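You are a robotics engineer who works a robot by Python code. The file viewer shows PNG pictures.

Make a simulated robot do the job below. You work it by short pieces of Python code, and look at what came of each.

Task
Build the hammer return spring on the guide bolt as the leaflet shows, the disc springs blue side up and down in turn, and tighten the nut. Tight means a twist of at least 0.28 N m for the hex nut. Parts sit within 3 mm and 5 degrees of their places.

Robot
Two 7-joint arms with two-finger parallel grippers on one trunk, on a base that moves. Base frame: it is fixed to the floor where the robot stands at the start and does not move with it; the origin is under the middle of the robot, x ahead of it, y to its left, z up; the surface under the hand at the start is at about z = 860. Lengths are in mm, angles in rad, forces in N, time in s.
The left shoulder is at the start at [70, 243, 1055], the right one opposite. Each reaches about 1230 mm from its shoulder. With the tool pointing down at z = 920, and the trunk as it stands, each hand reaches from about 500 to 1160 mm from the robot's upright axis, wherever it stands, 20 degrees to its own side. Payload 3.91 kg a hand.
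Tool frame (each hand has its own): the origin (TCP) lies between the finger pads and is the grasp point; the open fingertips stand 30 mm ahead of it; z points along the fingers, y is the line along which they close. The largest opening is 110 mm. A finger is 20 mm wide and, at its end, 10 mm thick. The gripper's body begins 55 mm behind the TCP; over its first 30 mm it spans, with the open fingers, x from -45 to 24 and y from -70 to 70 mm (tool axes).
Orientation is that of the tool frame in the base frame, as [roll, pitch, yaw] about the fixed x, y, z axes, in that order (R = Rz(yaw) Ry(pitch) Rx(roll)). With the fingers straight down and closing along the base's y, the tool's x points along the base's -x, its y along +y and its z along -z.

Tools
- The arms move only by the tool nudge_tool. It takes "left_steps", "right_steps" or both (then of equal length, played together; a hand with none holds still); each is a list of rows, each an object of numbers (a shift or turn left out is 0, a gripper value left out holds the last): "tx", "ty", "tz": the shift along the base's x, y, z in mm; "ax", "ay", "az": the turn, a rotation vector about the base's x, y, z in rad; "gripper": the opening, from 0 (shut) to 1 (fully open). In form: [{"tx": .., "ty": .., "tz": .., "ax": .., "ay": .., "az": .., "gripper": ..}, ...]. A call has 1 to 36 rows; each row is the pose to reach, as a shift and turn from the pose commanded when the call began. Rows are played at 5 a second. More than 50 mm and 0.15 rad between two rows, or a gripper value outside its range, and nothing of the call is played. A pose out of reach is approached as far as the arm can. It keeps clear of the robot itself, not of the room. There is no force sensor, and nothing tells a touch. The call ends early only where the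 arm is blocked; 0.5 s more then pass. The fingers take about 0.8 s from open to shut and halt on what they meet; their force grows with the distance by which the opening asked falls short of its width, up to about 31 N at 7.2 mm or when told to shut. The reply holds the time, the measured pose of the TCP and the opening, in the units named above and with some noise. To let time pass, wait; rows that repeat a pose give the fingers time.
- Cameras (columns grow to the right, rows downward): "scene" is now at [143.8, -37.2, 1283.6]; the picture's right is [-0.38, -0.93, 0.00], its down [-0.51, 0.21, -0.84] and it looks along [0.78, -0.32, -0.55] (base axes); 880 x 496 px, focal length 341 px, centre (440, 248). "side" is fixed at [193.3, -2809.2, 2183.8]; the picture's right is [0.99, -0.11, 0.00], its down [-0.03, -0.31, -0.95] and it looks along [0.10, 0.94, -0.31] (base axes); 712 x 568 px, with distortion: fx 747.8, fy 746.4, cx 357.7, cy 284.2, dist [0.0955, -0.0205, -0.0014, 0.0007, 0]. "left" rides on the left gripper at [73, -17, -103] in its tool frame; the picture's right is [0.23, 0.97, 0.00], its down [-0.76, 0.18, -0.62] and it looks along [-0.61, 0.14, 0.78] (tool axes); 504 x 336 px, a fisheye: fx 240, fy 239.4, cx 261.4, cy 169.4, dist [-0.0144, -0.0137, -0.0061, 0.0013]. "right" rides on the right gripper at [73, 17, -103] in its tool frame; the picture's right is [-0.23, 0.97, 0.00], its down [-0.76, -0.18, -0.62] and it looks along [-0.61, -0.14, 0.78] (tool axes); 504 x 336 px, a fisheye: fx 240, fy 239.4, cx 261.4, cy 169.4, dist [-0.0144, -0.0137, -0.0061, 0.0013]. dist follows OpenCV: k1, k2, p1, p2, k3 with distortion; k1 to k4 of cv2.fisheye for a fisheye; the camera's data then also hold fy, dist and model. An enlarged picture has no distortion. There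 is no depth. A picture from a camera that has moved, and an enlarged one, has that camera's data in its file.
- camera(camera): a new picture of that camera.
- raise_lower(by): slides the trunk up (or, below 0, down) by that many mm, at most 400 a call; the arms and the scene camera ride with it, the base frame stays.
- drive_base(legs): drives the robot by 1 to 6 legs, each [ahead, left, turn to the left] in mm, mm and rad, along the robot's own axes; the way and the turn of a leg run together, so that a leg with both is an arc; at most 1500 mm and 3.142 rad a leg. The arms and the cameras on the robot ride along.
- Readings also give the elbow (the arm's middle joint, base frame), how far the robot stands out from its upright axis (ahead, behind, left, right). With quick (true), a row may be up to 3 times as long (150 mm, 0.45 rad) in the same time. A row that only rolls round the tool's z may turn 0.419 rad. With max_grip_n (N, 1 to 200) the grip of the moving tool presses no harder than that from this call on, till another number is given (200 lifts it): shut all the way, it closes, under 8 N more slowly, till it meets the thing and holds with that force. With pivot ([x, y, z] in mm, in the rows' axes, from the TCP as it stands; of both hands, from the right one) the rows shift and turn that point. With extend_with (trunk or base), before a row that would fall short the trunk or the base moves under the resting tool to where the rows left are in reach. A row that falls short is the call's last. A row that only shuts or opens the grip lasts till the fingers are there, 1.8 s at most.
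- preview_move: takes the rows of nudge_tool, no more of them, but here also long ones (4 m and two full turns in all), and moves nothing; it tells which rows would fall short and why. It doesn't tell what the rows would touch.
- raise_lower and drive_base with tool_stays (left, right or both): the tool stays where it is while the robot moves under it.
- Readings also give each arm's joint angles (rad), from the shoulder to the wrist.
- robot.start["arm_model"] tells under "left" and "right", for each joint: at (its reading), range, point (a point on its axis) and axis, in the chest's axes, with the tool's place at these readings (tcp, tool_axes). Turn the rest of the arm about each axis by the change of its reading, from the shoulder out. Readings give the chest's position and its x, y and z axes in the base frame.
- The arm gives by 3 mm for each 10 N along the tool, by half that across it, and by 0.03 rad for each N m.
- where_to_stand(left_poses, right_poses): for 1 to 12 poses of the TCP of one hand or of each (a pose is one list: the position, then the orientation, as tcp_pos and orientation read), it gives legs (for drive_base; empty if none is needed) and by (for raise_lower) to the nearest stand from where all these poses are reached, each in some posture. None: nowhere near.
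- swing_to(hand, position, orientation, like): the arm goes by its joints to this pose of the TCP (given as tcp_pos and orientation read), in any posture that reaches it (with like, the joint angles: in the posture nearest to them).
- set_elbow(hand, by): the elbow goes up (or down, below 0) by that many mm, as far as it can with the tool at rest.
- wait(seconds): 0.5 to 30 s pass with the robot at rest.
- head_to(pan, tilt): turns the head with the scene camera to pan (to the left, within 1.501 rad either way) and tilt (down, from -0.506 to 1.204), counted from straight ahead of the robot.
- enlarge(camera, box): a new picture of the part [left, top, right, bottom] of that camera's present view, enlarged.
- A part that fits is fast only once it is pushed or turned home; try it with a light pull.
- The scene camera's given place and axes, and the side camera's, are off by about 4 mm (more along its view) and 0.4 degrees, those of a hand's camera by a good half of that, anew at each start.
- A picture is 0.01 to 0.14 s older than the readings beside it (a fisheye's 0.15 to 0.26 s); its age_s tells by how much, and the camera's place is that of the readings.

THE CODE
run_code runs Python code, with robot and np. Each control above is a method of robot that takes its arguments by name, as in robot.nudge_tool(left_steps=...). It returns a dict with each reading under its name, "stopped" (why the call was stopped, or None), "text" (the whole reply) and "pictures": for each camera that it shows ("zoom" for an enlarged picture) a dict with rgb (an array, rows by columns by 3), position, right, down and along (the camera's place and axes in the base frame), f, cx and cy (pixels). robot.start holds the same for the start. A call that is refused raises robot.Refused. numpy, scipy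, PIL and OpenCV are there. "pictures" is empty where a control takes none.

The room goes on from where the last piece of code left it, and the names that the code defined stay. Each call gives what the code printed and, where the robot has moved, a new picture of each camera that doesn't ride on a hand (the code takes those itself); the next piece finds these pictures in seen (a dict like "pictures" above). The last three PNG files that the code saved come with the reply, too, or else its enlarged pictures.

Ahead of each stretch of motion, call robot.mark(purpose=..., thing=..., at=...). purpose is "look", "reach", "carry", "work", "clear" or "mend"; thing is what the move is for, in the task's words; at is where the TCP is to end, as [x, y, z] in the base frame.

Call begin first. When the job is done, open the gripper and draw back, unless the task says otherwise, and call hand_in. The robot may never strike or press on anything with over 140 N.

Request:
begin()

```text
The code runs in /workdir/runs/start0.
time: 0.0
left_tcp_pos: [631.3, 108.4, 1154.4]
left_orientation: [3.14, -0.002, 3.141]
left_finger_gap: 110.3
left_joint angles: [1.691, 0.656, -1.115, 1.967, -1.26, 2.011, -1.738]
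left_elbow: [513.5, 547.0, 1124.8]
right_tcp_pos: [582.4, -543.1, 1196.7]
right_orientation: [-3.141, 0.0, -3.141]
right_finger_gap: 109.8
right_joint angles: [2.381, 1.339, -1.822, 1.88, -1.222, 2.018, -2.545]
right_elbow: [186.1, -764.1, 1160.9]
trunk travel left (down, up): [-500.0, 440.0]
robot x, y, heading: [-1.6, 1.4, 0.002]
stands out: [685.0, 270.0, 635.0, 848.0]
chest position: [8.7, -2.5, 1054.4]
chest axes: [[1.0, 0.0, -0.0079], [0.0, 1.0, 0.0025], [0.0079, -0.0025, 1.0]]
head pan, tilt: [-0.386, 0.571]
at 0 s; pictures: scene, side
```

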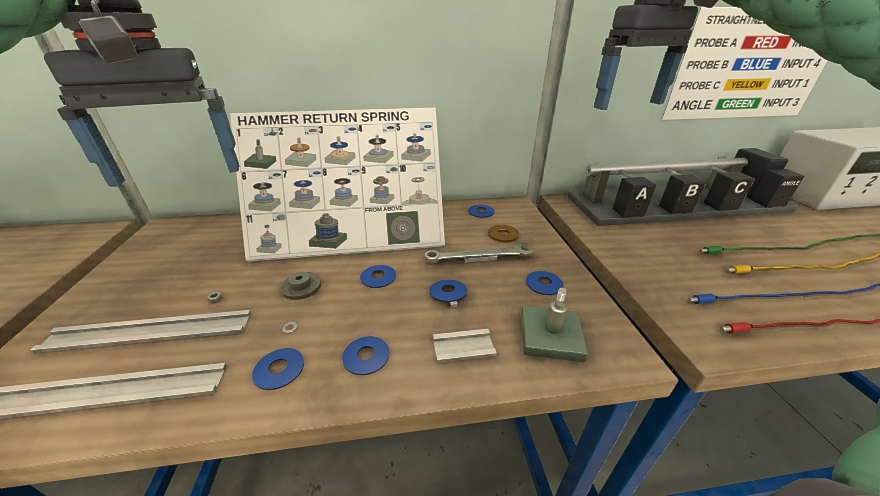

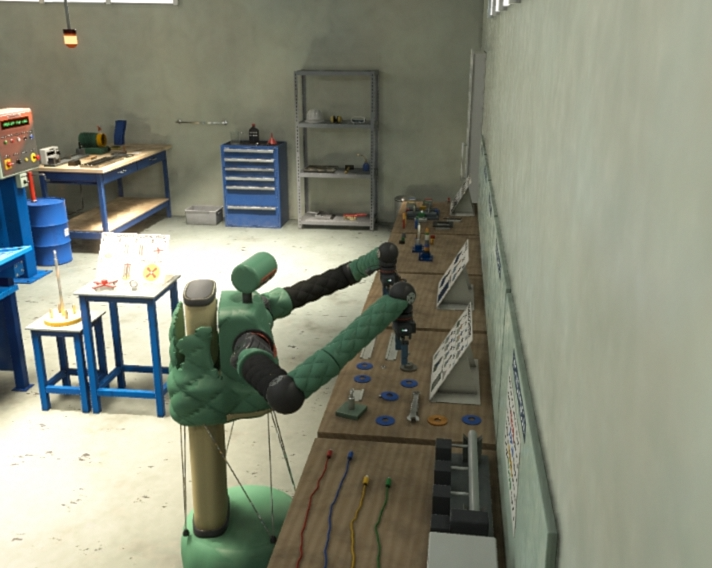

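```python
from PIL import Image
import cv2, json
def save(p,name):
    Image.fromarray(np.asarray(p['rgb']).astype(np.uint8)).save(name)
print(robot.start.keys())
print(robot.start['arm_model'])
r=robot.enlarge(camera='scene',box=[225,100,455,265])
print(r['text'])
z=r['pictures']['zoom']; print({k:(v if k!='rgb' else v.shape) for k,v in z.items()})
save(z,'leaf.png')
r=robot.enlarge(camera='scene',box=[230,120,345,200]); save(r['pictures']['zoom'],'leaf1.png')
r=robot.enlarge(camera='scene',box=[335,115,450,200]); save(r['pictures']['zoom'],'leaf2.png')
```

```text
dict_keys(['stopped', 'text', 'time', 'left_tcp_pos', 'left_orientation', 'left_finger_gap', 'left_joint angles', 'left_elbow', 'right_tcp_pos', 'right_orientation', 'right_finger_gap', 'right_joint angles', 'right_elbow', 'trunk travel left (down, up)', 'robot x, y, heading', 'stands out', 'chest position', 'chest axes', 'head pan, tilt', 'pictures', 'arm_model'])
{'left': {'at': [1.6921, 0.65572, -1.11457, 1.96734, -1.25978, 2.00992, -1.73782], 'range': [[-1.15192, 2.96706], [-0.40143, 2.56563], [-2.56563, 2.56563], [0.03491, 2.51327], [-2.86234, 2.86234], [-2.00713, 2.00713], [-3.00197, 3.00197]], 'point': [[61.6, 158.5, 0.8], [61.6, 245.2, 0.6], [189.2, 344.1, 16.9], [504.7, 548.7, 73.9], [561.8, 417.1, 153.4], [610.9, 114.7, 299.7], [611.7, 114.5, 244.7]], 'axis': [[0.0, -1.0, 0.0025], [-0.1288, 0.0025, 0.9917], [-0.786, -0.61, -0.1005], [0.382, -0.3513, -0.8548], [-0.1448, 0.8908, -0.4308], [0.9859, 0.167, 0.014], [-0.0148, 0.0038, 0.9999]], 'slides': [False, False, False, False, False, False, False], 'tcp': [613.7, 114.0, 109.7], 'tool_axes': [[-0.9999, -0.0007, -0.0148], [-0.0007, 1.0, -0.0038], [0.0148, -0.0038, -0.9999]]}, 'right': {'at': [2.38045, 1.33937, -1.82177, 1.87937, -1.22138, 2.0183, -2.54504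], 'range': [[-1.15192, 2.96706], [-0.40143, 2.56563], [-2.56563, 2.56563], [0.03491, 2.51327], [-2.86234, 2.86234], [-2.00713, 2.00713], [-3.00197, 3.00197]], 'point': [[61.6, -153.2, 1.6], [61.6, -239.8, 1.8], [87.1, -397.7, 29.4], [177.1, -757.7, 112.9], [310.1, -708.4, 195.2], [561.1, -535.8, 345.0], [561.9, -536.0, 290.1]], 'axis': [[0.0, -1.0, 0.0025], [0.7295, -0.0017, -0.6839], [0.1569, -0.9729, 0.1698], [-0.5413, 0.0591, 0.8387], [0.7394, 0.5084, 0.4414], [-0.5615, 0.8274, -0.0125], [0.0151, -0.0048, -0.9999]], 'slides': [False, False, False, False, False, False, False], 'tcp': [563.9, -536.7, 155.1], 'tool_axes': [[-0.9999, 0.0002, -0.0151], [0.0003, 1.0, -0.0048], [0.0151, -0.0048, -0.9999]]}}
3.01 times; it has an f, cx and cy of its own
{'position': array([ 143.8,  -37.2, 1283.6]), 'right': array([-3.762e-01, -9.265e-01,  6.000e-04]), 'down': array([-0.5078,  0.2056, -0.8366]), 'along': array([ 0.775 , -0.3151, -0.5478]), 'f': 1025.1, 'cx': 740.6, 'cy': 444.9, 'age_s': 0.035, 'rgb': (496, 880, 3)}
at 0 s; pictures: leaf.png, leaf1.png, leaf2.png
```

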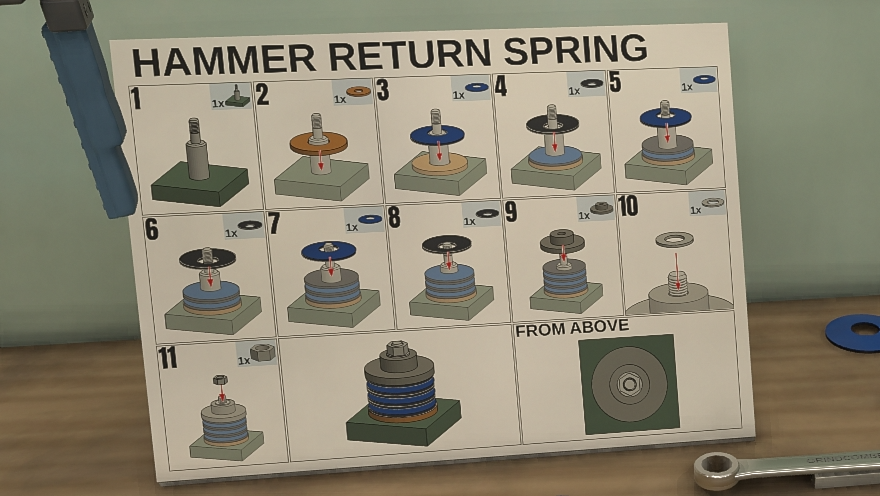

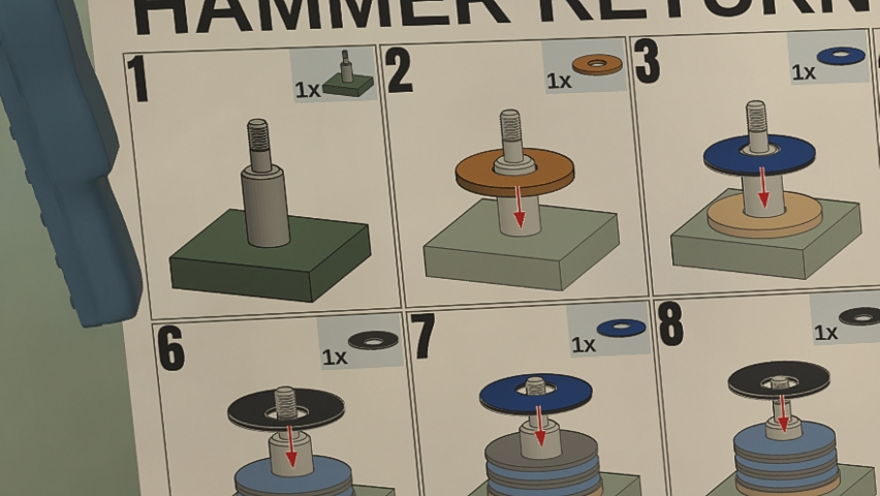

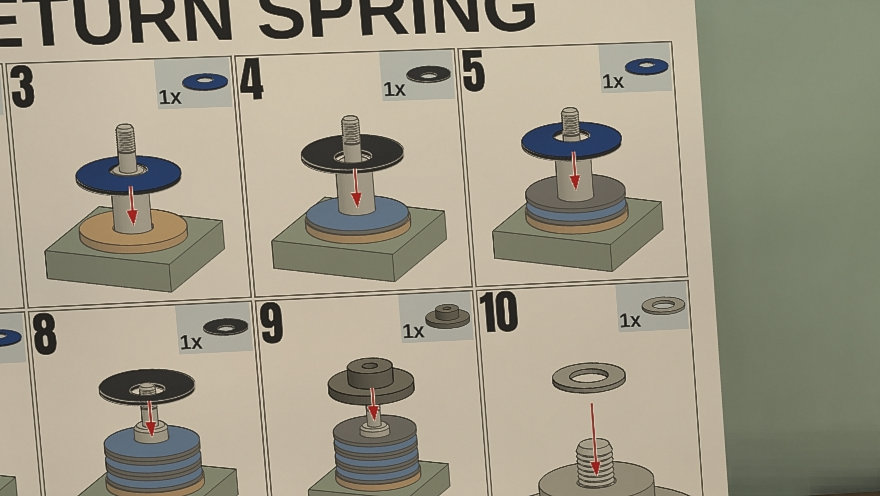

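```python
def zoom(cam,box,name):
    r=robot.enlarge(camera=cam,box=box); z=r['pictures']['zoom']; save(z,name); return z
Z={}
Z['a']=zoom('scene',[410,190,610,370],'a.png')
Z['b']=zoom('scene',[190,250,410,400],'b.png')
Z['c']=zoom('scene',[240,195,450,265],'c.png')
```

```text
at 0 s; pictures: a.png, b.png, c.png
```

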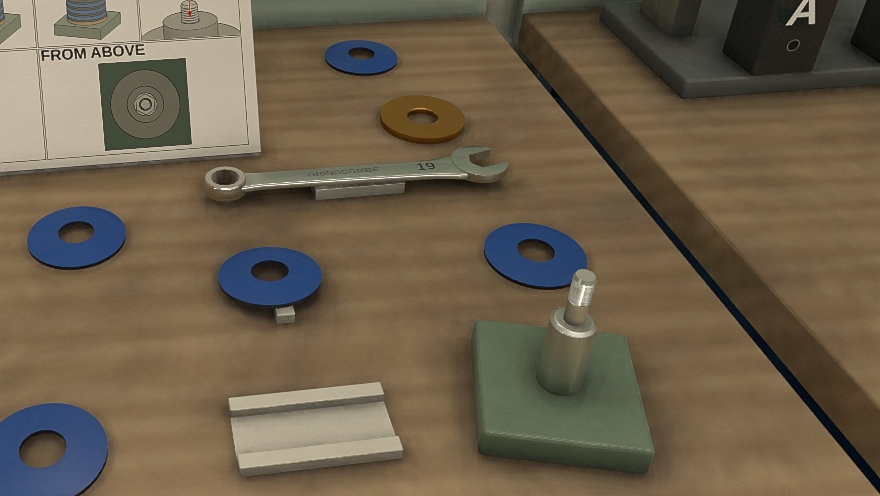

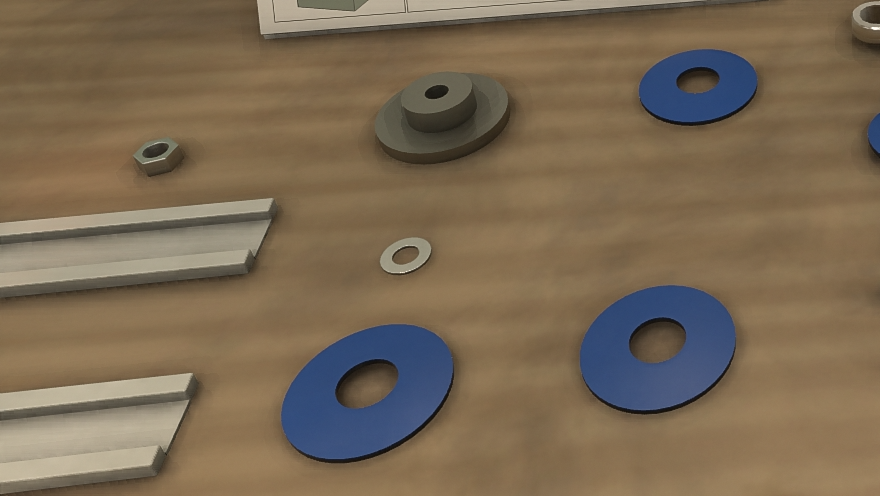

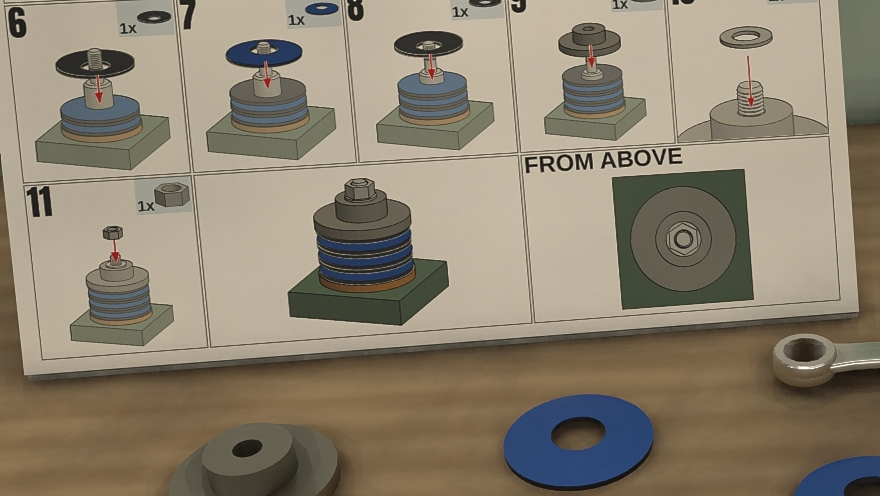

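```python
Z['d']=zoom('scene',[400,255,547,338],'a.png')
Z['e']=zoom('scene',[470,280,617,363],'b.png')
Z['f']=zoom('scene',[410,210,557,293],'c.png')
```

```text
at 0 s; pictures: a.png, b.png, c.png
```

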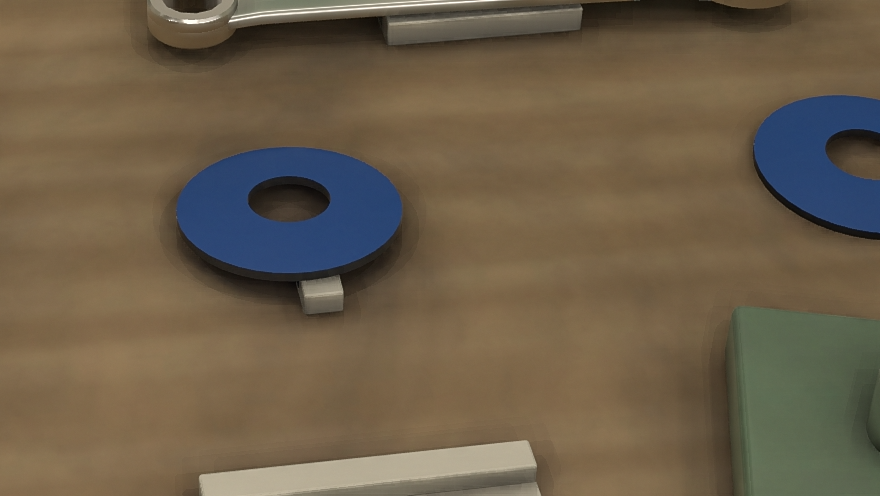

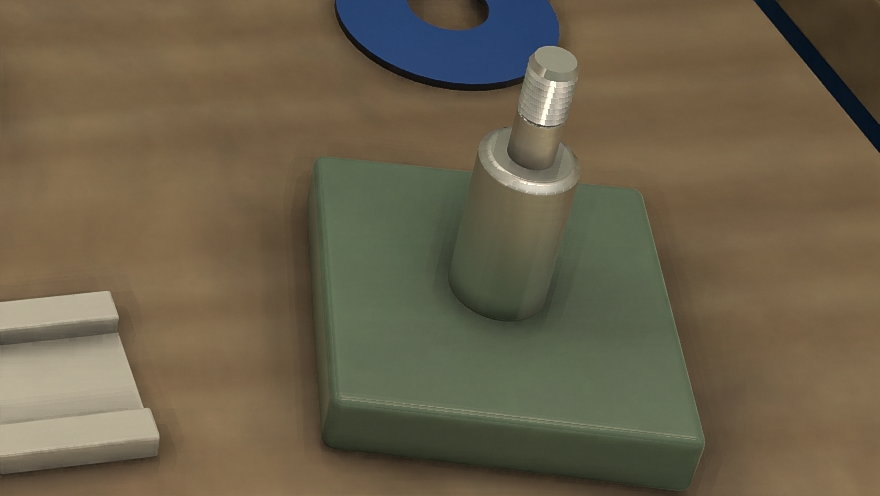

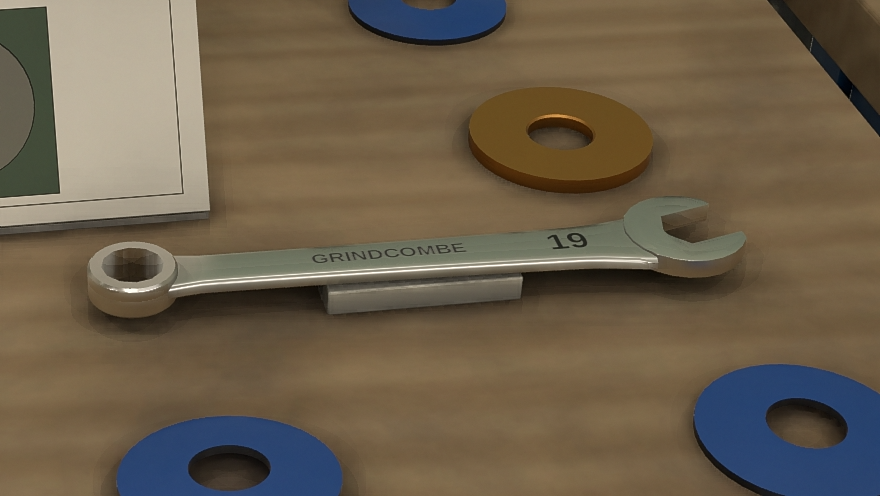

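```python
Z['g']=zoom('side',[320,330,490,450],'a.png')
Z['h']=zoom('scene',[0,280,260,430],'b.png')
Z['i']=zoom('scene',[190,265,337,348],'c.png')
```

```text
at 0 s; pictures: a.png, b.png, c.png
```

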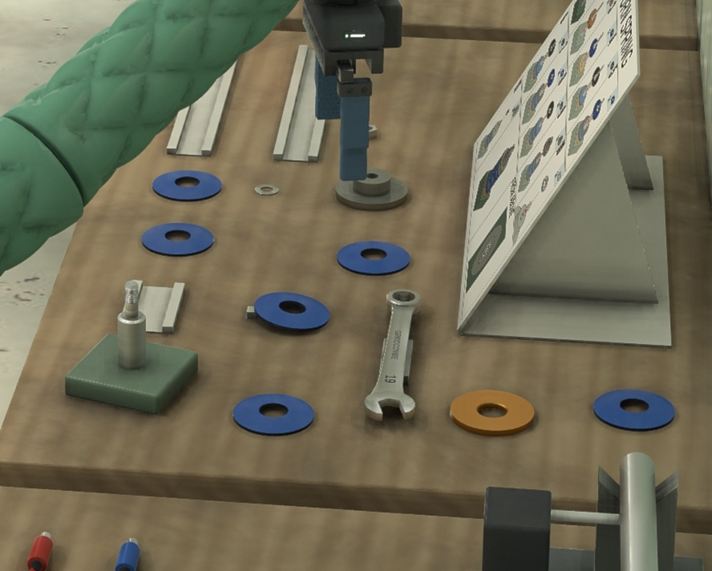

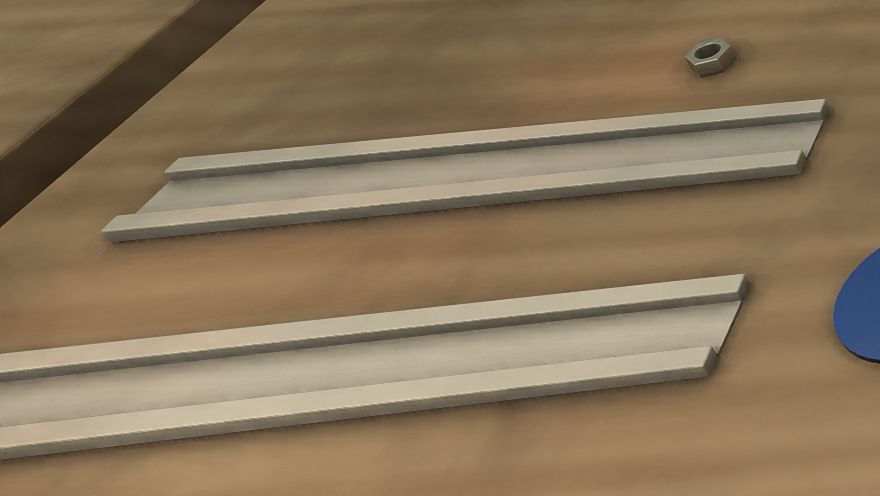

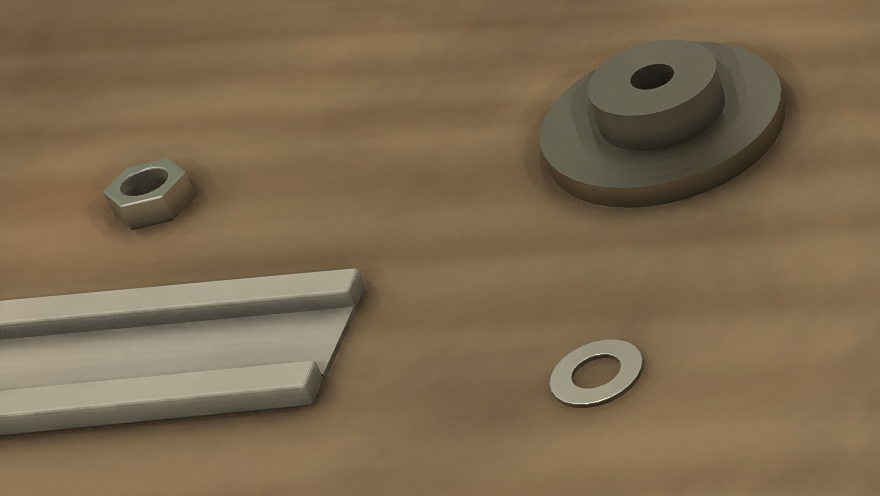

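```python
from scipy.spatial.transform import Rotation as Rot
from scipy.optimize import least_squares
def ray(p,u,v):
    d=np.array(p['along'])+np.array(p['right'])*(u-p['cx'])/p['f']+np.array(p['down'])*(v-p['cy'])/p.get('fy',p['f'])
    return np.array(p['position'],float), d/np.linalg.norm(d)
def bp(p,u,v,z):
    o,d=ray(p,u,v); return o+d*(z-o[2])/d[2]
def proj(p,X):
    X=np.atleast_2d(X)-np.array(p['position'])
    a=X@np.array(p['along']); 
    return np.stack([p['cx']+p['f']*(X@np.array(p['right']))/a, p['cy']+p.get('fy',p['f'])*(X@np.array(p['down']))/a],-1)
def tri(rays):
    A=np.zeros((3,3));b=np.zeros(3)
    for o,d in rays:
        M=np.eye(3)-np.outer(d,d);A+=M;b+=M@o
    X=np.linalg.solve(A,b)
    return X,[np.linalg.norm(np.cross(X-o,d)) for o,d in rays]
for k in Z: print(k,{a:b for a,b in Z[k].items() if a!='rgb'})
g=Z['g']
pairs={'discA(-far right)':(('a',361,54),(634,406)),
'bronze':(('a',422,116),(492,409)),
'discB(right)':(('a',536,250),(273,409)),
'disc on block':(('a',270,270),(292,307)),
'discC':(('a',76,232),(373,254)),
'discD':(('b',657,340),(178,235)),
'discE':(('b',367,383),(187,181)),
'washer':(('b',405,255),(266,189)),
'cap':(('b',436,92),(372,173)),
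'bolt top':(('a',584,276),(133,283)),
'ring':(('a',225,177),(404,296)),
}
for k,((n,u,v),(a,b)) in pairs.items():
    X,e=tri([ray(Z[n],u,v),ray(g,a,b)])
    print(k,X.round(1),np.round(e,1),bp(Z[n],u,v,863).round(1))
```

```text
a {'position': array([ 143.8,  -37.2, 1283.6]), 'right': array([-3.762e-01, -9.265e-01,  6.000e-04]), 'down': array([-0.5078,  0.2056, -0.8366]), 'along': array([ 0.775 , -0.3151, -0.5478]), 'f': 939.6, 'cx': 247.1, 'cy': 159.8, 'age_s': 0.035}
b {'position': array([ 143.8,  -37.2, 1283.6]), 'right': array([-3.762e-01, -9.265e-01,  6.000e-04]), 'down': array([-0.5078,  0.2056, -0.8366]), 'along': array([ 0.775 , -0.3151, -0.5478]), 'f': 1127.6, 'cx': 902.9, 'cy': -6.6, 'age_s': 0.035}
c {'position': array([ 143.8,  -37.2, 1283.6]), 'right': array([-3.762e-01, -9.265e-01,  6.000e-04]), 'down': array([-0.5078,  0.2056, -0.8366]), 'along': array([ 0.775 , -0.3151, -0.5478]), 'f': 1429.0, 'cx': 838.1, 'cy': 323.4, 'age_s': 0.035}
d {'position': array([ 143.8,  -37.2, 1283.6]), 'right': array([-3.762e-01, -9.265e-01,  6.000e-04]), 'down': array([-0.5078,  0.2056, -0.8366]), 'along': array([ 0.775 , -0.3151, -0.5478]), 'f': 2037.8, 'cx': 239.8, 'cy': -41.8, 'age_s': 0.035}
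e {'position': array([ 143.8,  -37.2, 1283.6]), 'right': array([-3.762e-01, -9.265e-01,  6.000e-04]), 'down': array([-0.5078,  0.2056, -0.8366]), 'along': array([ 0.775 , -0.3151, -0.5478]), 'f': 2037.8, 'cx': -178.5, 'cy': -191.2, 'age_s': 0.035}
f {'position': array([ 143.8,  -37.2, 1283.6]), 'right': array([-3.762e-01, -9.265e-01,  6.000e-04]), 'down': array([-0.5078,  0.2056, -0.8366]), 'along': array([ 0.775 , -0.3151, -0.5478]), 'f': 2037.8, 'cx': 180.0, 'cy': 227.1, 'age_s': 0.035}
g {'position': array([  193.3, -2809.2,  2183.8]), 'right': array([ 0.9942, -0.1078,  0.    ]), 'down': array([-0.0338, -0.3122, -0.9494]), 'along': array([ 0.1023,  0.9439, -0.3141]), 'f': 3140.8, 'cx': 158.2, 'cy': -158.3, 'age_s': 0.055}
h {'position': array([ 143.8,  -37.2, 1283.6]), 'right': array([-3.762e-01, -9.265e-01,  6.000e-04]), 'down': array([-0.5078,  0.2056, -0.8366]), 'along': array([ 0.775 , -0.3151, -0.5478]), 'f': 1127.6, 'cx': 1454.9, 'cy': -105.8, 'age_s': 0.035}
i {'position': array([ 143.8,  -37.2, 1283.6]), 'right': array([-3.762e-01, -9.265e-01,  6.000e-04]), 'down': array([-0.5078,  0.2056, -0.8366]), 'along': array([ 0.775 , -0.3151, -0.5478]), 'f': 2037.8, 'cx': 1494.7, 'cy': -101.6, 'age_s': 0.035}
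discA(-far right) [ 861.8 -448.2  870.2] [0.5 0.5] [ 873.3 -455.1  863. ]
bronze [ 738.  -441.7  870.4] [1.4 1.4] [ 746.3 -448.3  863. ]
discB(right) [ 549.7 -420.7  869.5] [2.4 2.4] [ 552.8 -425.9  863. ]
disc on block [ 594.7 -236.7  872.9] [1.3 1.3] [ 603.7 -241.4  863. ]
discC [ 690.  -125.7  868.6] [0.6 0.6] [ 696.5 -126.9  863. ]
discD [508.9 -62.7 867.1] [1.9 1.9] [510.  -63.2 863. ]
discE [532.6  60.9 867.4] [1.4 1.4] [534.9  61.4 863. ]
washer [610.8  43.3 863.4] [0.6 0.6] [610.4  43.1 863. ]
cap [713.4  18.7 886.1] [1.4 1.4] [743.9  21.4 863. ]
bolt top [ 435.5 -348.   959.3] [3.2 3.2] [ 516.8 -439.   863. ]
ring [ 697.6 -243.7  882.1] [1. 1.] [ 722.3 -253.5  863. ]
at 0 s; pictures: none, as the robot has not moved
```

```python
rl=robot.camera(camera='left'); rr=robot.camera(camera='right')
print(rl['text']); 
for r,n in ((rl,'left'),(rr,'right')):
    p=r['pictures'][n]; print({a:b for a,b in p.items() if a!='rgb'})
    Image.fromarray(p['rgb']).resize((1008,672),Image.LANCZOS).save(n+'.png')
L0=rl['pictures']['left'];R0=rr['pictures']['right']
print(rl.keys())
```

```text
taken
{'position': array([ 559.1,   91.2, 1255. ]), 'right': array([-0.2285,  0.9736,  0.0015]), 'down': array([0.7623, 0.178 , 0.6223]), 'along': array([ 0.6055,  0.1433, -0.7828]), 'f': 240.0, 'cx': 261.4, 'cy': 169.4, 'fy': 239.4, 'dist': array([-0.0144, -0.0137, -0.0061,  0.0013]), 'model': 'fisheye', 'age_s': 0.183}
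{'position': array([ 509.5, -524.7, 1299.4]), 'right': array([2.279e-01, 9.737e-01, 1.000e-04]), 'down': array([ 0.762 , -0.1785,  0.6225]), 'along': array([ 0.6062, -0.1418, -0.7827]), 'f': 240.0, 'cx': 261.4, 'cy': 169.4, 'fy': 239.4, 'dist': array([-0.0144, -0.0137, -0.0061,  0.0013]), 'model': 'fisheye', 'age_s': 0.233}
dict_keys(['stopped', 'text', 'taken', 'pictures'])
at 0 s; pictures: left.png, right.png
```

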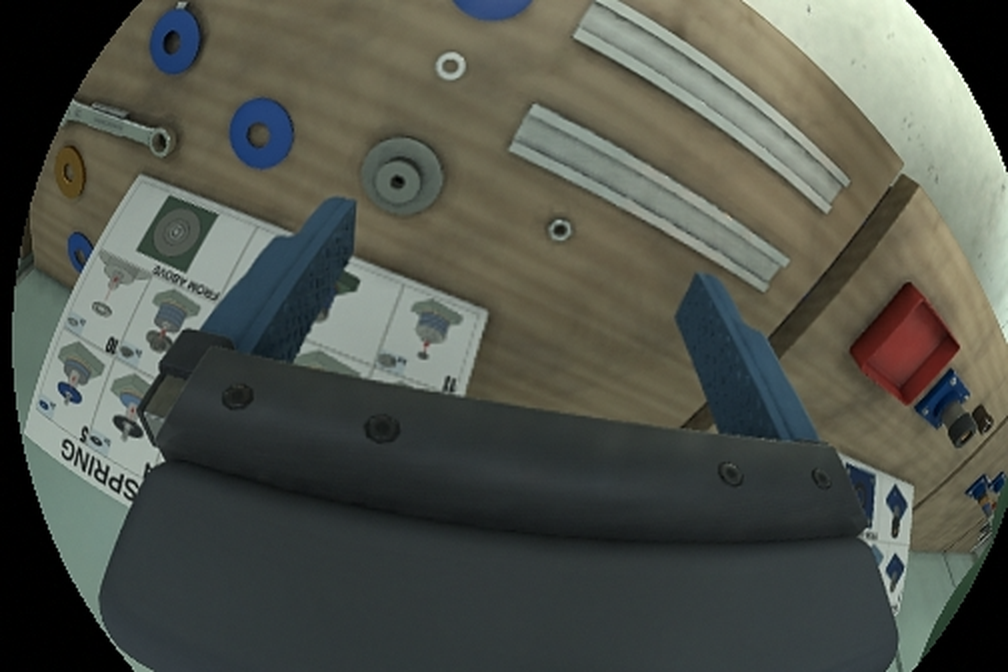

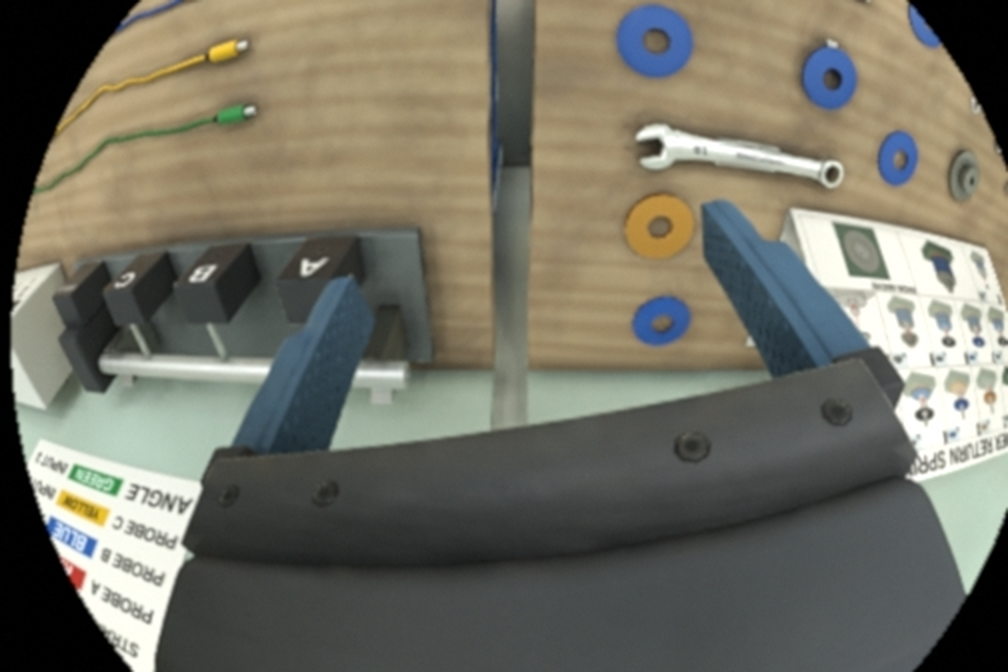

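```python
def projraw(p,X):
    X=np.atleast_2d(X).astype(float)-np.array(p['position'])
    c=np.stack([X@np.array(p['right']),X@np.array(p['down']),X@np.array(p['along'])],-1)
    fy=p.get('fy',p['f'])
    if p.get('model')=='fisheye':
        r=np.hypot(c[:,0],c[:,1]); th=np.arctan2(r,c[:,2]); k=p['dist']
        td=th*(1+k[0]*th**2+k[1]*th**4+k[2]*th**6+k[3]*th**8)
        s=td/np.maximum(r,1e-9)
        return np.stack([p['cx']+p['f']*c[:,0]*s,p['cy']+fy*c[:,1]*s],-1)
    x=c[:,0]/c[:,2];y=c[:,1]/c[:,2]
    if 'dist' in p:
        k1,k2,p1,p2,k3=p['dist'];r2=x*x+y*y;s=1+k1*r2+k2*r2**2+k3*r2**3
        x,y=x*s+2*p1*x*y+p2*(r2+2*x*x),y*s+p1*(r2+2*y*y)+2*p2*x*y
    return np.stack([p['cx']+p['f']*x,p['cy']+fy*y],-1)
def cam(n): return robot.camera(camera=n)['pictures'][n]
def look(n,X,half=50,minw=None,raw=None):
    p=raw or cam(n)
    H,W=p['rgb'].shape[:2]
    X=np.array(X,float)
    uv=projraw(p,X)[0]
    d=np.linalg.norm(X-p['position'])
    h=max(p['f']*half/d,H/12); w=h*W/H
    box=[uv[0]-w,uv[1]-h,uv[0]+w,uv[1]+h]
    sx=max(0,-box[0])-max(0,box[2]-W); sy=max(0,-box[1])-max(0,box[3]-H)
    box=[max(0,box[0]+sx),max(0,box[1]+sy),min(W,box[2]+sx),min(H,box[3]+sy)]
    z=robot.enlarge(camera=n,box=[int(round(b)) for b in box])['pictures']['zoom']
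    z=dict(z); z['cam']=n
    return z
def mosaic(ims,name,cols=2,h=None):
    ims=[np.asarray(i['rgb'] if isinstance(i,dict) else i) for i in ims]
    if h: ims=[cv2.resize(i,(int(i.shape[1]*h/i.shape[0]),h),interpolation=cv2.INTER_CUBIC) for i in ims]
    H=max(i.shape[0] for i in ims);W=max(i.shape[1] for i in ims)
    rows=(len(ims)+cols-1)//cols
    M=np.zeros((rows*H,cols*W,3),np.uint8)
    for k,i in enumerate(ims): M[(k//cols)*H:(k//cols)*H+i.shape[0],(k%cols)*W:(k%cols)*W+i.shape[1]]=i
    Image.fromarray(M).save(name)
P0={'A':[862,-448,868],'bronze':[738,-442,868],'B':[550,-421,868],'T':[595,-237,872],'C':[690,-126,868],'D':[509,-63,867],'E':[533,61,867],'washer':[611,43,863],'cap':[713,19,878],'nut':list(bp(Z['i'],145,181,872)),'bolt':[436,-348,920]}
print(P0['nut'])
zs=[look(n,P0['C'],45) for n in ('scene','side','left','right')]
for z in zs: print({a:b for a,b in z.items() if a!='rgb'},z['rgb'].shape)
mosaic(zs,'a.png')
```

```text
[np.float64(734.8164498714193), np.float64(165.4736106130959), np.float64(872.0)]
{'position': array([ 143.8,  -37.2, 1283.6]), 'right': array([-3.762e-01, -9.265e-01,  6.000e-04]), 'down': array([-0.5078,  0.2056, -0.8366]), 'along': array([ 0.775 , -0.3151, -0.5478]), 'f': 2055.4, 'cx': 813.7, 'cy': 91.3, 'age_s': 0.035, 'cam': 'scene'} (496, 880, 3)
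{'position': array([  193.3, -2809.2,  2183.8]), 'right': array([ 0.9942, -0.1078,  0.    ]), 'down': array([-0.0338, -0.3122, -0.9494]), 'along': array([ 0.1023,  0.9439, -0.3141]), 'f': 4500.4, 'cx': 47.9, 'cy': -305.9, 'age_s': 0.055, 'cam': 'side'} (571, 712, 3)
{'position': array([ 559.1,   91.2, 1255. ]), 'right': array([-0.2285,  0.9736,  0.0015]), 'down': array([0.7623, 0.178 , 0.6223]), 'along': array([ 0.6055,  0.1433, -0.7828]), 'f': 743.0, 'cx': 820.4, 'cy': 672.6, 'age_s': 0.183, 'cam': 'left'} (504, 504, 3)
{'position': array([ 509.5, -524.7, 1299.4]), 'right': array([2.279e-01, 9.737e-01, 1.000e-04]), 'down': array([ 0.762 , -0.1785,  0.6225]), 'along': array([ 0.6062, -0.1418, -0.7827]), 'f': 273.3, 'cx': -82.2, 'cy': 585.9, 'age_s': 0.233, 'cam': 'right'} (504, 504, 3)
at 0 s; pictures: a.png
```

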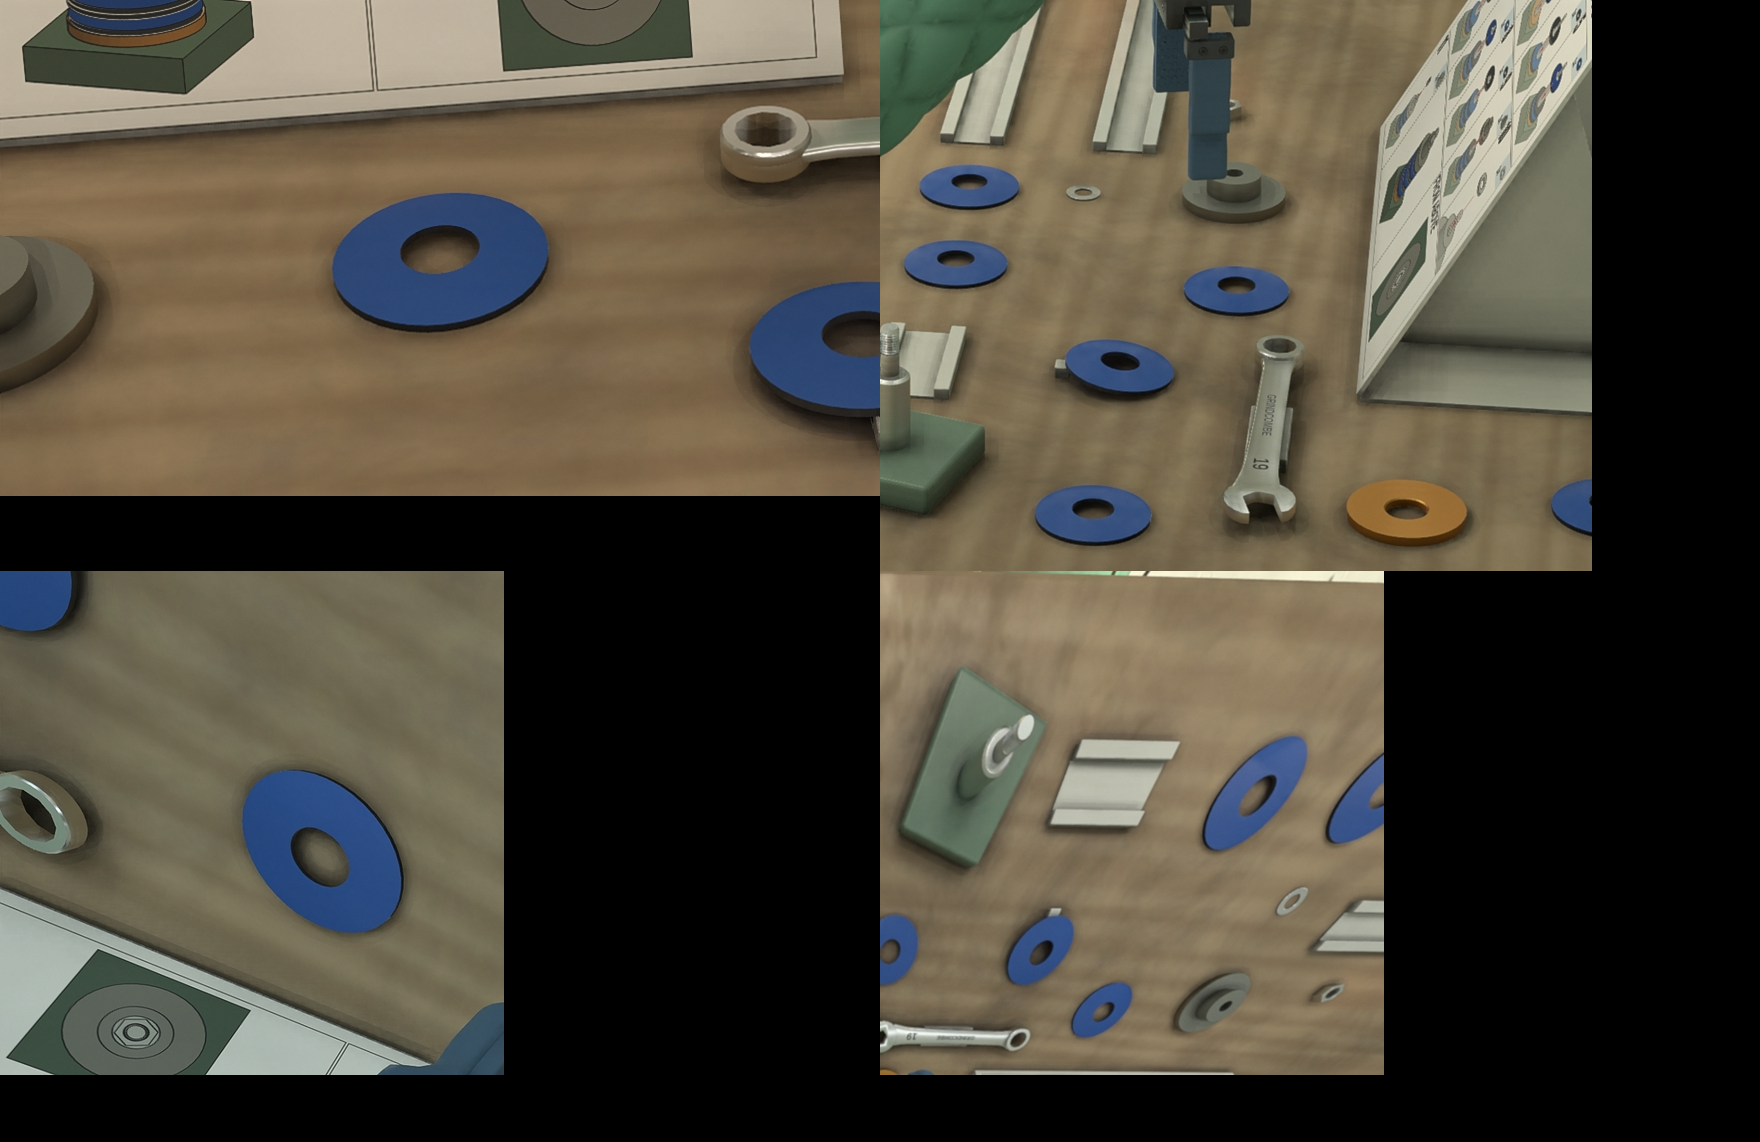

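```python
def bluemask(rgb):
    f=cv2.GaussianBlur(rgb.astype(np.float32),(0,0),0.8)
    R,G,B=f[...,0],f[...,1],f[...,2]
    return (B-0.5*(R+G)*1.0), ((B>1.45*G)&(B>1.9*R)&(B>50))
def disc_contours(z,X):
    s,m=bluemask(z['rgb'])
    m=m.astype(np.uint8)
    cs,h=cv2.findContours(m,cv2.RETR_CCOMP,cv2.CHAIN_APPROX_NONE)
    uv=proj(z,X)[0]; best=None
    for i,c in enumerate(cs):
        if h[0][i][3]!=-1 or len(c)<40: continue
        cc=c[:,0].mean(0); d=np.linalg.norm(cc-uv)
        if best is None or d<best[0]: best=(d,i)
    if best is None: return None
    i=best[1]; inner=[c for j,c in enumerate(cs) if h[0][j][3]==i and len(c)>15]
    if not inner: return None
    inner=max(inner,key=len)
    H,W=m.shape
    out=cs[i][:,0].astype(float); 
    def refine(c):
        # subpixel: half-level crossing of blueness along the normal
        c=c.astype(float); n=len(c); k=4
        t=np.roll(c,-k,0)-np.roll(c,k,0); t/=np.linalg.norm(t,axis=1)[:,None]+1e-9
        nn=np.stack([t[:,1],-t[:,0]],1); ts=np.linspace(-4,4,33); res=[]
        from scipy.ndimage import map_coordinates
        for p,q in zip(c,nn):
            if not(5<p[0]<W-6 and 5<p[1]<H-6): continue
            pts=p+ts[:,None]*q; v=map_coordinates(s,[pts[:,1],pts[:,0]],order=1)
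            gr=np.abs(np.gradient(v)); w=np.maximum(gr-0.5*gr.max(),0)
            res.append(p+q*(w@ts)/w.sum())
        return np.array(res)+0.5
    return refine(out),refine(inner[:,0])
obs=[]
for k in 'A B T C D E'.split():
    for n in ('scene','side','left','right'):
        raw={'left':L0,'right':R0}.get(n) or robot.start['pictures'][n]
        uv=projraw(raw,P0[k])[0]; H,W=raw['rgb'].shape[:2]
        if not(0<uv[0]<W and 0<uv[1]<H): continue
        try: z=look(n,P0[k],42,raw=raw)
        except Exception as e: print(k,n,e); continue
        c=disc_contours(z,P0[k])
        if c is None: print(k,n,'none'); continue
        d=np.linalg.norm(c[1].mean(0)-proj(z,P0[k])[0])/z['f']*np.linalg.norm(np.array(P0[k])-z['position'])
        print(k,n,len(c[0]),len(c[1]),round(z['f']),round(d,1))
        if d<20: obs.append((k,n,z,c))
ims=[]
for k,n,z,c in obs:
    im=z['rgb'].copy()
    for cc in c:
        for p in cc[::3]: cv2.circle(im,(int(p[0]),int(p[1])),1,(255,0,0),-1)
    ims.append(im)
mosaic(ims,'a.png',cols=5,h=250)
```

```text
A scene 344 133 2055 2.1
A side 253 97 4503 2.8
A left none
A right 429 159 1294 8.5
B scene 528 196 2055 2.1
B side 250 101 4482 2.9
B left none
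B right 645 244 1002 11.0
T scene 510 192 2038 1.4
T side 230 99 4482 2.9
T left 289 106 326 14.5
T right 350 130 529 15.3
C scene 500 191 2055 0.3
C side 220 89 4500 1.7
C left 443 167 743 8.4
C right 148 58 273 12.8
D scene 810 276 2038 2.4
D side none
D right 341 133 334 28.9
code8:30: RuntimeWarning: invalid value encountered in divide
  res.append(p+q*(w@ts)/w.sum())
E scene 869 295 2041 2.0
E side none
E right none
Traceback (most recent call last):
  File "code8", line 50, in <module>
    for p in cc[::3]: cv2.circle(im,(int(p[0]),int(p[1])),1,(255,0,0),-1)
                                     ~~~^^^^^^
ValueError: cannot convert float NaN to integer
at 0 s; pictures: 043_zoom.png, 044_zoom.png, 045_zoom.png
```

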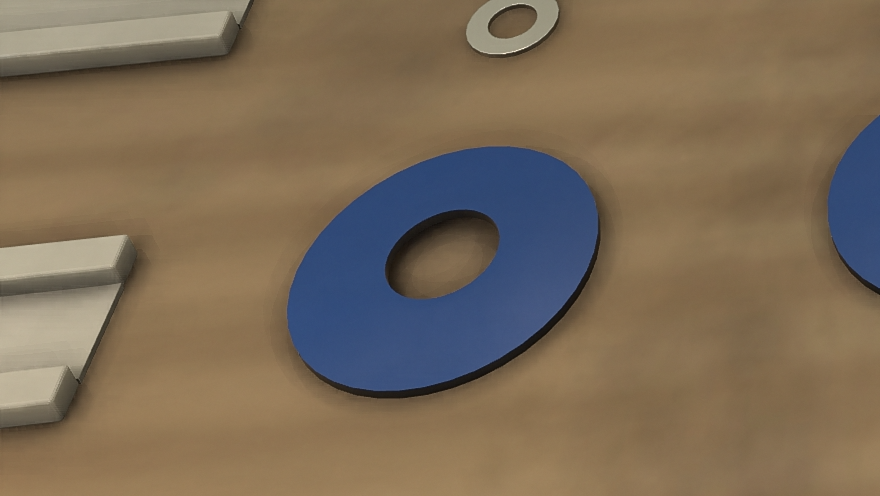

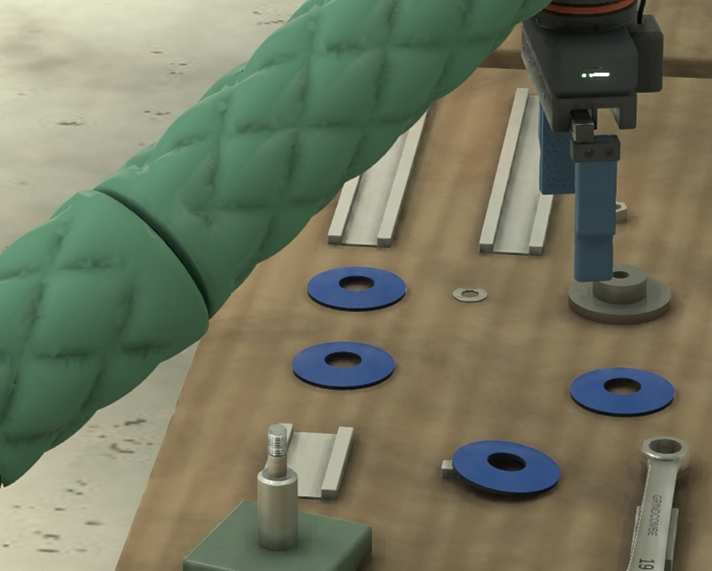

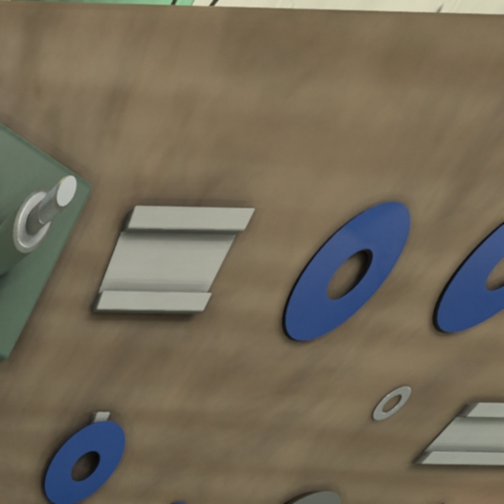

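```python
def bluemask(rgb):
    f=cv2.GaussianBlur(rgb.astype(np.float32),(0,0),0.8)
    R,G,B=f[...,0],f[...,1],f[...,2]
    return (B-0.5*(R+G)*1.0), ((B>1.3*G)&(B>1.5*R)&(B>45))
obs=[]
for k in 'A B T C D E'.split():
    for n in ('scene','side','left','right'):
        raw={'left':L0,'right':R0}.get(n) or robot.start['pictures'][n]
        uv=projraw(raw,P0[k])[0]; H,W=raw['rgb'].shape[:2]
        if not(0<uv[0]<W and 0<uv[1]<H): continue
        z=look(n,P0[k],50,raw=raw)
        c=disc_contours(z,P0[k])
        if c is None: continue
        c=[a[np.isfinite(a).all(1)] for a in c]
        d=np.linalg.norm(c[1].mean(0)-proj(z,P0[k])[0])/z['f']*np.linalg.norm(np.array(P0[k])-z['position'])
        print(k,n,len(c[0]),len(c[1]),round(z['f']),round(d,1))
        if d<40: obs.append((k,n,z,c))
ims=[]
for k,n,z,c in obs:
    im=z['rgb'].copy()
    for cc in c:
        for p in cc[::3]: cv2.circle(im,(int(p[0]),int(p[1])),1,(255,0,0),-1)
    ims.append(im)
mosaic(ims,'a.png',cols=5,h=250)
def corr(z,c6):
    # camera with corrected pose: shift (base axes) and rotation vector (base axes)
    R=Rot.from_rotvec(c6[3:]).as_matrix(); q=dict(z)
    q['position']=np.array(z['position'])+c6[:3]
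    for a in('right','down','along'): q[a]=R@np.array(z[a])
    return q
def rays(p,uv):
    d=np.array(p['along'])+np.outer((uv[:,0]-p['cx'])/p['f'],p['right'])+np.outer((uv[:,1]-p['cy'])/p.get('fy',p['f']),p['down'])
    return np.array(p['position'],float),d/np.linalg.norm(d,axis=1)[:,None]
def circ_res(p,uv,C,n,r):
    o,d=rays(p,uv); t=((C-o)@n)/(d@n); X=o+d*t[:,None]-C
    rr=np.linalg.norm(X,axis=1); u=X/rr[:,None]
    # scale to perpendicular distance from ray
    tang=np.cross(n,u); m=np.cross(tang,d); m/=np.linalg.norm(m,axis=1)[:,None]
    return (rr-r)*np.abs((u*m).sum(1))
names='A B T C D E'.split(); cams=['scene','side','left','right']
def unpack(x):
    return x[:24].reshape(4,6),x[24:36].reshape(6,2),x[36],x[37],x[38],x[39],x[40:43]
def fun(x):
    cc,xy,zt,Ro,Ri,h,T=unpack(x); r=[]
    for k,n,z,c in obs:
        p=corr(z,cc[cams.index(n)]); i=names.index(k)
        nn=np.array([0,0,1.]);C=np.array([*xy[i],zt])
        if k=='T': nn=np.array([T[1],T[2],1]);nn/=np.linalg.norm(nn);C[2]=T[0]
        sig=np.linalg.norm(C-p['position'])/z['f']*1.0
        for uv,CC,R in((c[0],C,Ro),(c[1],C+nn*h,Ri)):
            uv=uv[::max(1,len(uv)//30)]
            r.append(circ_res(p,uv,CC,nn,R)/sig/2)
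    s=np.array([[3,3,3,.005,.005,.005]]*2+[[1.7,1.7,1.7,.003,.003,.003]]*2)
    r.append((cc/s).ravel())
    return np.concatenate(r)
x0=np.r_[np.zeros(24),np.array([P0[k][:2] for k in names]).ravel(),864,35,12.5,2,868,0,0]
s=least_squares(fun,x0,x_scale=np.r_[np.tile([1,1,1,.002,.002,.002],4),np.ones(17),.02,.02],loss='soft_l1')
np.set_printoptions(suppress=True,precision=4,linewidth=160)
for a in unpack(s.x): print(np.round(a,4))
print(np.sqrt(np.mean(s.fun**2)))
cov=np.linalg.inv(s.jac.T@s.jac); print(np.sqrt(np.diag(cov))[24:])
BA0=s.x.copy()
```

```text
A scene 348 127 2055 2.2
A side 257 91 4503 2.9
A left 100 46 242 19.5
A right 432 157 1294 8.5
B scene 533 193 2055 2.1
B side 256 90 4482 3.0
B right 649 238 1002 10.9
T scene 515 187 2038 1.4
T side 236 81 4482 2.1
T left 292 104 326 14.5
T right 354 125 529 15.1
C scene 503 187 2055 0.3
C side 226 81 4500 1.5
C left 445 163 743 8.4
C right 152 55 273 13.3
D scene 720 267 2038 2.4
D side 222 79 4500 1.5
D right 342 125 334 28.4
E scene 775 288 2041 2.1
E side 211 76 4476 0.9
[[ 4.5466  0.4564 -1.4626  0.0012  0.0066  0.0043]
 [-1.0746  0.379   0.8315 -0.0001  0.0016  0.0007]
 [-0.7724  0.3976  1.5208 -0.002  -0.      0.0006]
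 [ 0.226  -0.7071 -1.1786 -0.0001  0.0006  0.0004]]
[[ 859.2073 -441.2025]
 [ 547.8003 -415.0031]
 [ 591.2421 -231.6971]
 [ 686.4864 -121.8974]
 [ 504.9117  -60.5242]
 [ 528.6162   62.1002]]
864.0844
35.0105
12.7346
3.0406
[868.2915   0.1214  -0.0235]
0.28555561167932636
[1.553  1.4288 1.4224 1.2602 1.4935 1.3163 1.5687 1.3917 1.5554 1.4155 1.638  1.5344 1.7452 0.0737 0.052  0.0852 1.7329 0.0051 0.0057]
at 0 s; pictures: none, as the robot has not moved
```

```python
CC={n:BA0[:24].reshape(4,6)[i] for i,n in enumerate(cams)}
def circ(C,r,n=(0,0,1),N=120):
    n=np.array(n,float);n/=np.linalg.norm(n);a=np.cross(n,[1,0,0] if abs(n[0])<.9 else [0,1,0]);a/=np.linalg.norm(a);b=np.cross(n,a)
    t=np.linspace(0,2*np.pi,N);return np.array(C,float)+r*(np.outer(np.cos(t),a)+np.outer(np.sin(t),b))
def draw(z,curves,up=1,col=(255,0,0),dots=True):
    im=z['rgb'].copy()
    if up!=1: im=cv2.resize(im,None,fx=up,fy=up,interpolation=cv2.INTER_CUBIC)
    for c in curves:
        uv=proj(z,c)*up-0.5
        if dots:
            for p in uv:
                if np.abs(p).max()<1e4: cv2.circle(im,(int(round(p[0]*16)),int(round(p[1]*16))),12,col,-1,cv2.LINE_AA,4)
        else: cv2.polylines(im,[np.round(uv*16).astype(np.int32)],False,col,1,cv2.LINE_AA,4)
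    return im
def crop(z,box,up=3):
    q=dict(z); l,t,r,b=box
    q['rgb']=cv2.resize(z['rgb'][t:b,l:r],None,fx=up,fy=up,interpolation=cv2.INTER_CUBIC)
    q['f']=z['f']*up;q['cx']=(z['cx']-l)*up;q['cy']=(z['cy']-t)*up
    if 'fy' in z:q['fy']=z['fy']*up
    return q
def cropat(z,X,half,size=600):
    uv=proj(z,X)[0]; a=(np.array(X)-z['position'])@z['along']; h=half*z['f']/a
    up=size/(2*h); M=np.array([[up,0,-(uv[0]-h)*up+0.5*up-0.5],[0,up,-(uv[1]-h)*up+0.5*up-0.5]])
    q=dict(z); q['rgb']=cv2.warpAffine(z['rgb'],M,(size,size),flags=cv2.INTER_CUBIC)
    q['f']=z['f']*up;q['cx']=(z['cx']-(uv[0]-h))*up;q['cy']=(z['cy']-(uv[1]-h))*up
    if 'fy' in z:q['fy']=z['fy']*up
    return q
def grid(im,step=50):
    im=np.array(im['rgb'] if isinstance(im,dict) else im).copy()
    for x in range(0,im.shape[1],step):
        for y in range(0,im.shape[0],step):
            cv2.drawMarker(im,(x,y),(255,255,0),cv2.MARKER_CROSS,5,1)
        cv2.putText(im,str(x),(x+2,12),0,0.35,(255,255,0),1)
    for y in range(step,im.shape[0],step): cv2.putText(im,str(y),(2,y-2),0,0.35,(255,255,0),1)
    return im
zb=corr(look('scene',[432,-343,915],55),CC['scene'])
zbs=corr(look('side',[432,-343,915],55),CC['side'])
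zbr=corr(robot.enlarge(camera='right',box=[330,0,400,30])['pictures']['zoom'],CC['right'])
qb=cropat(zb,[432,-343,920],55,900); qbs=cropat(zbs,[432,-343,920],55,900)
mosaic([grid(qb),grid(qbs)],'a.png')
save(zbr,'b.png')
```

```text
at 0 s; pictures: a.png, b.png
```

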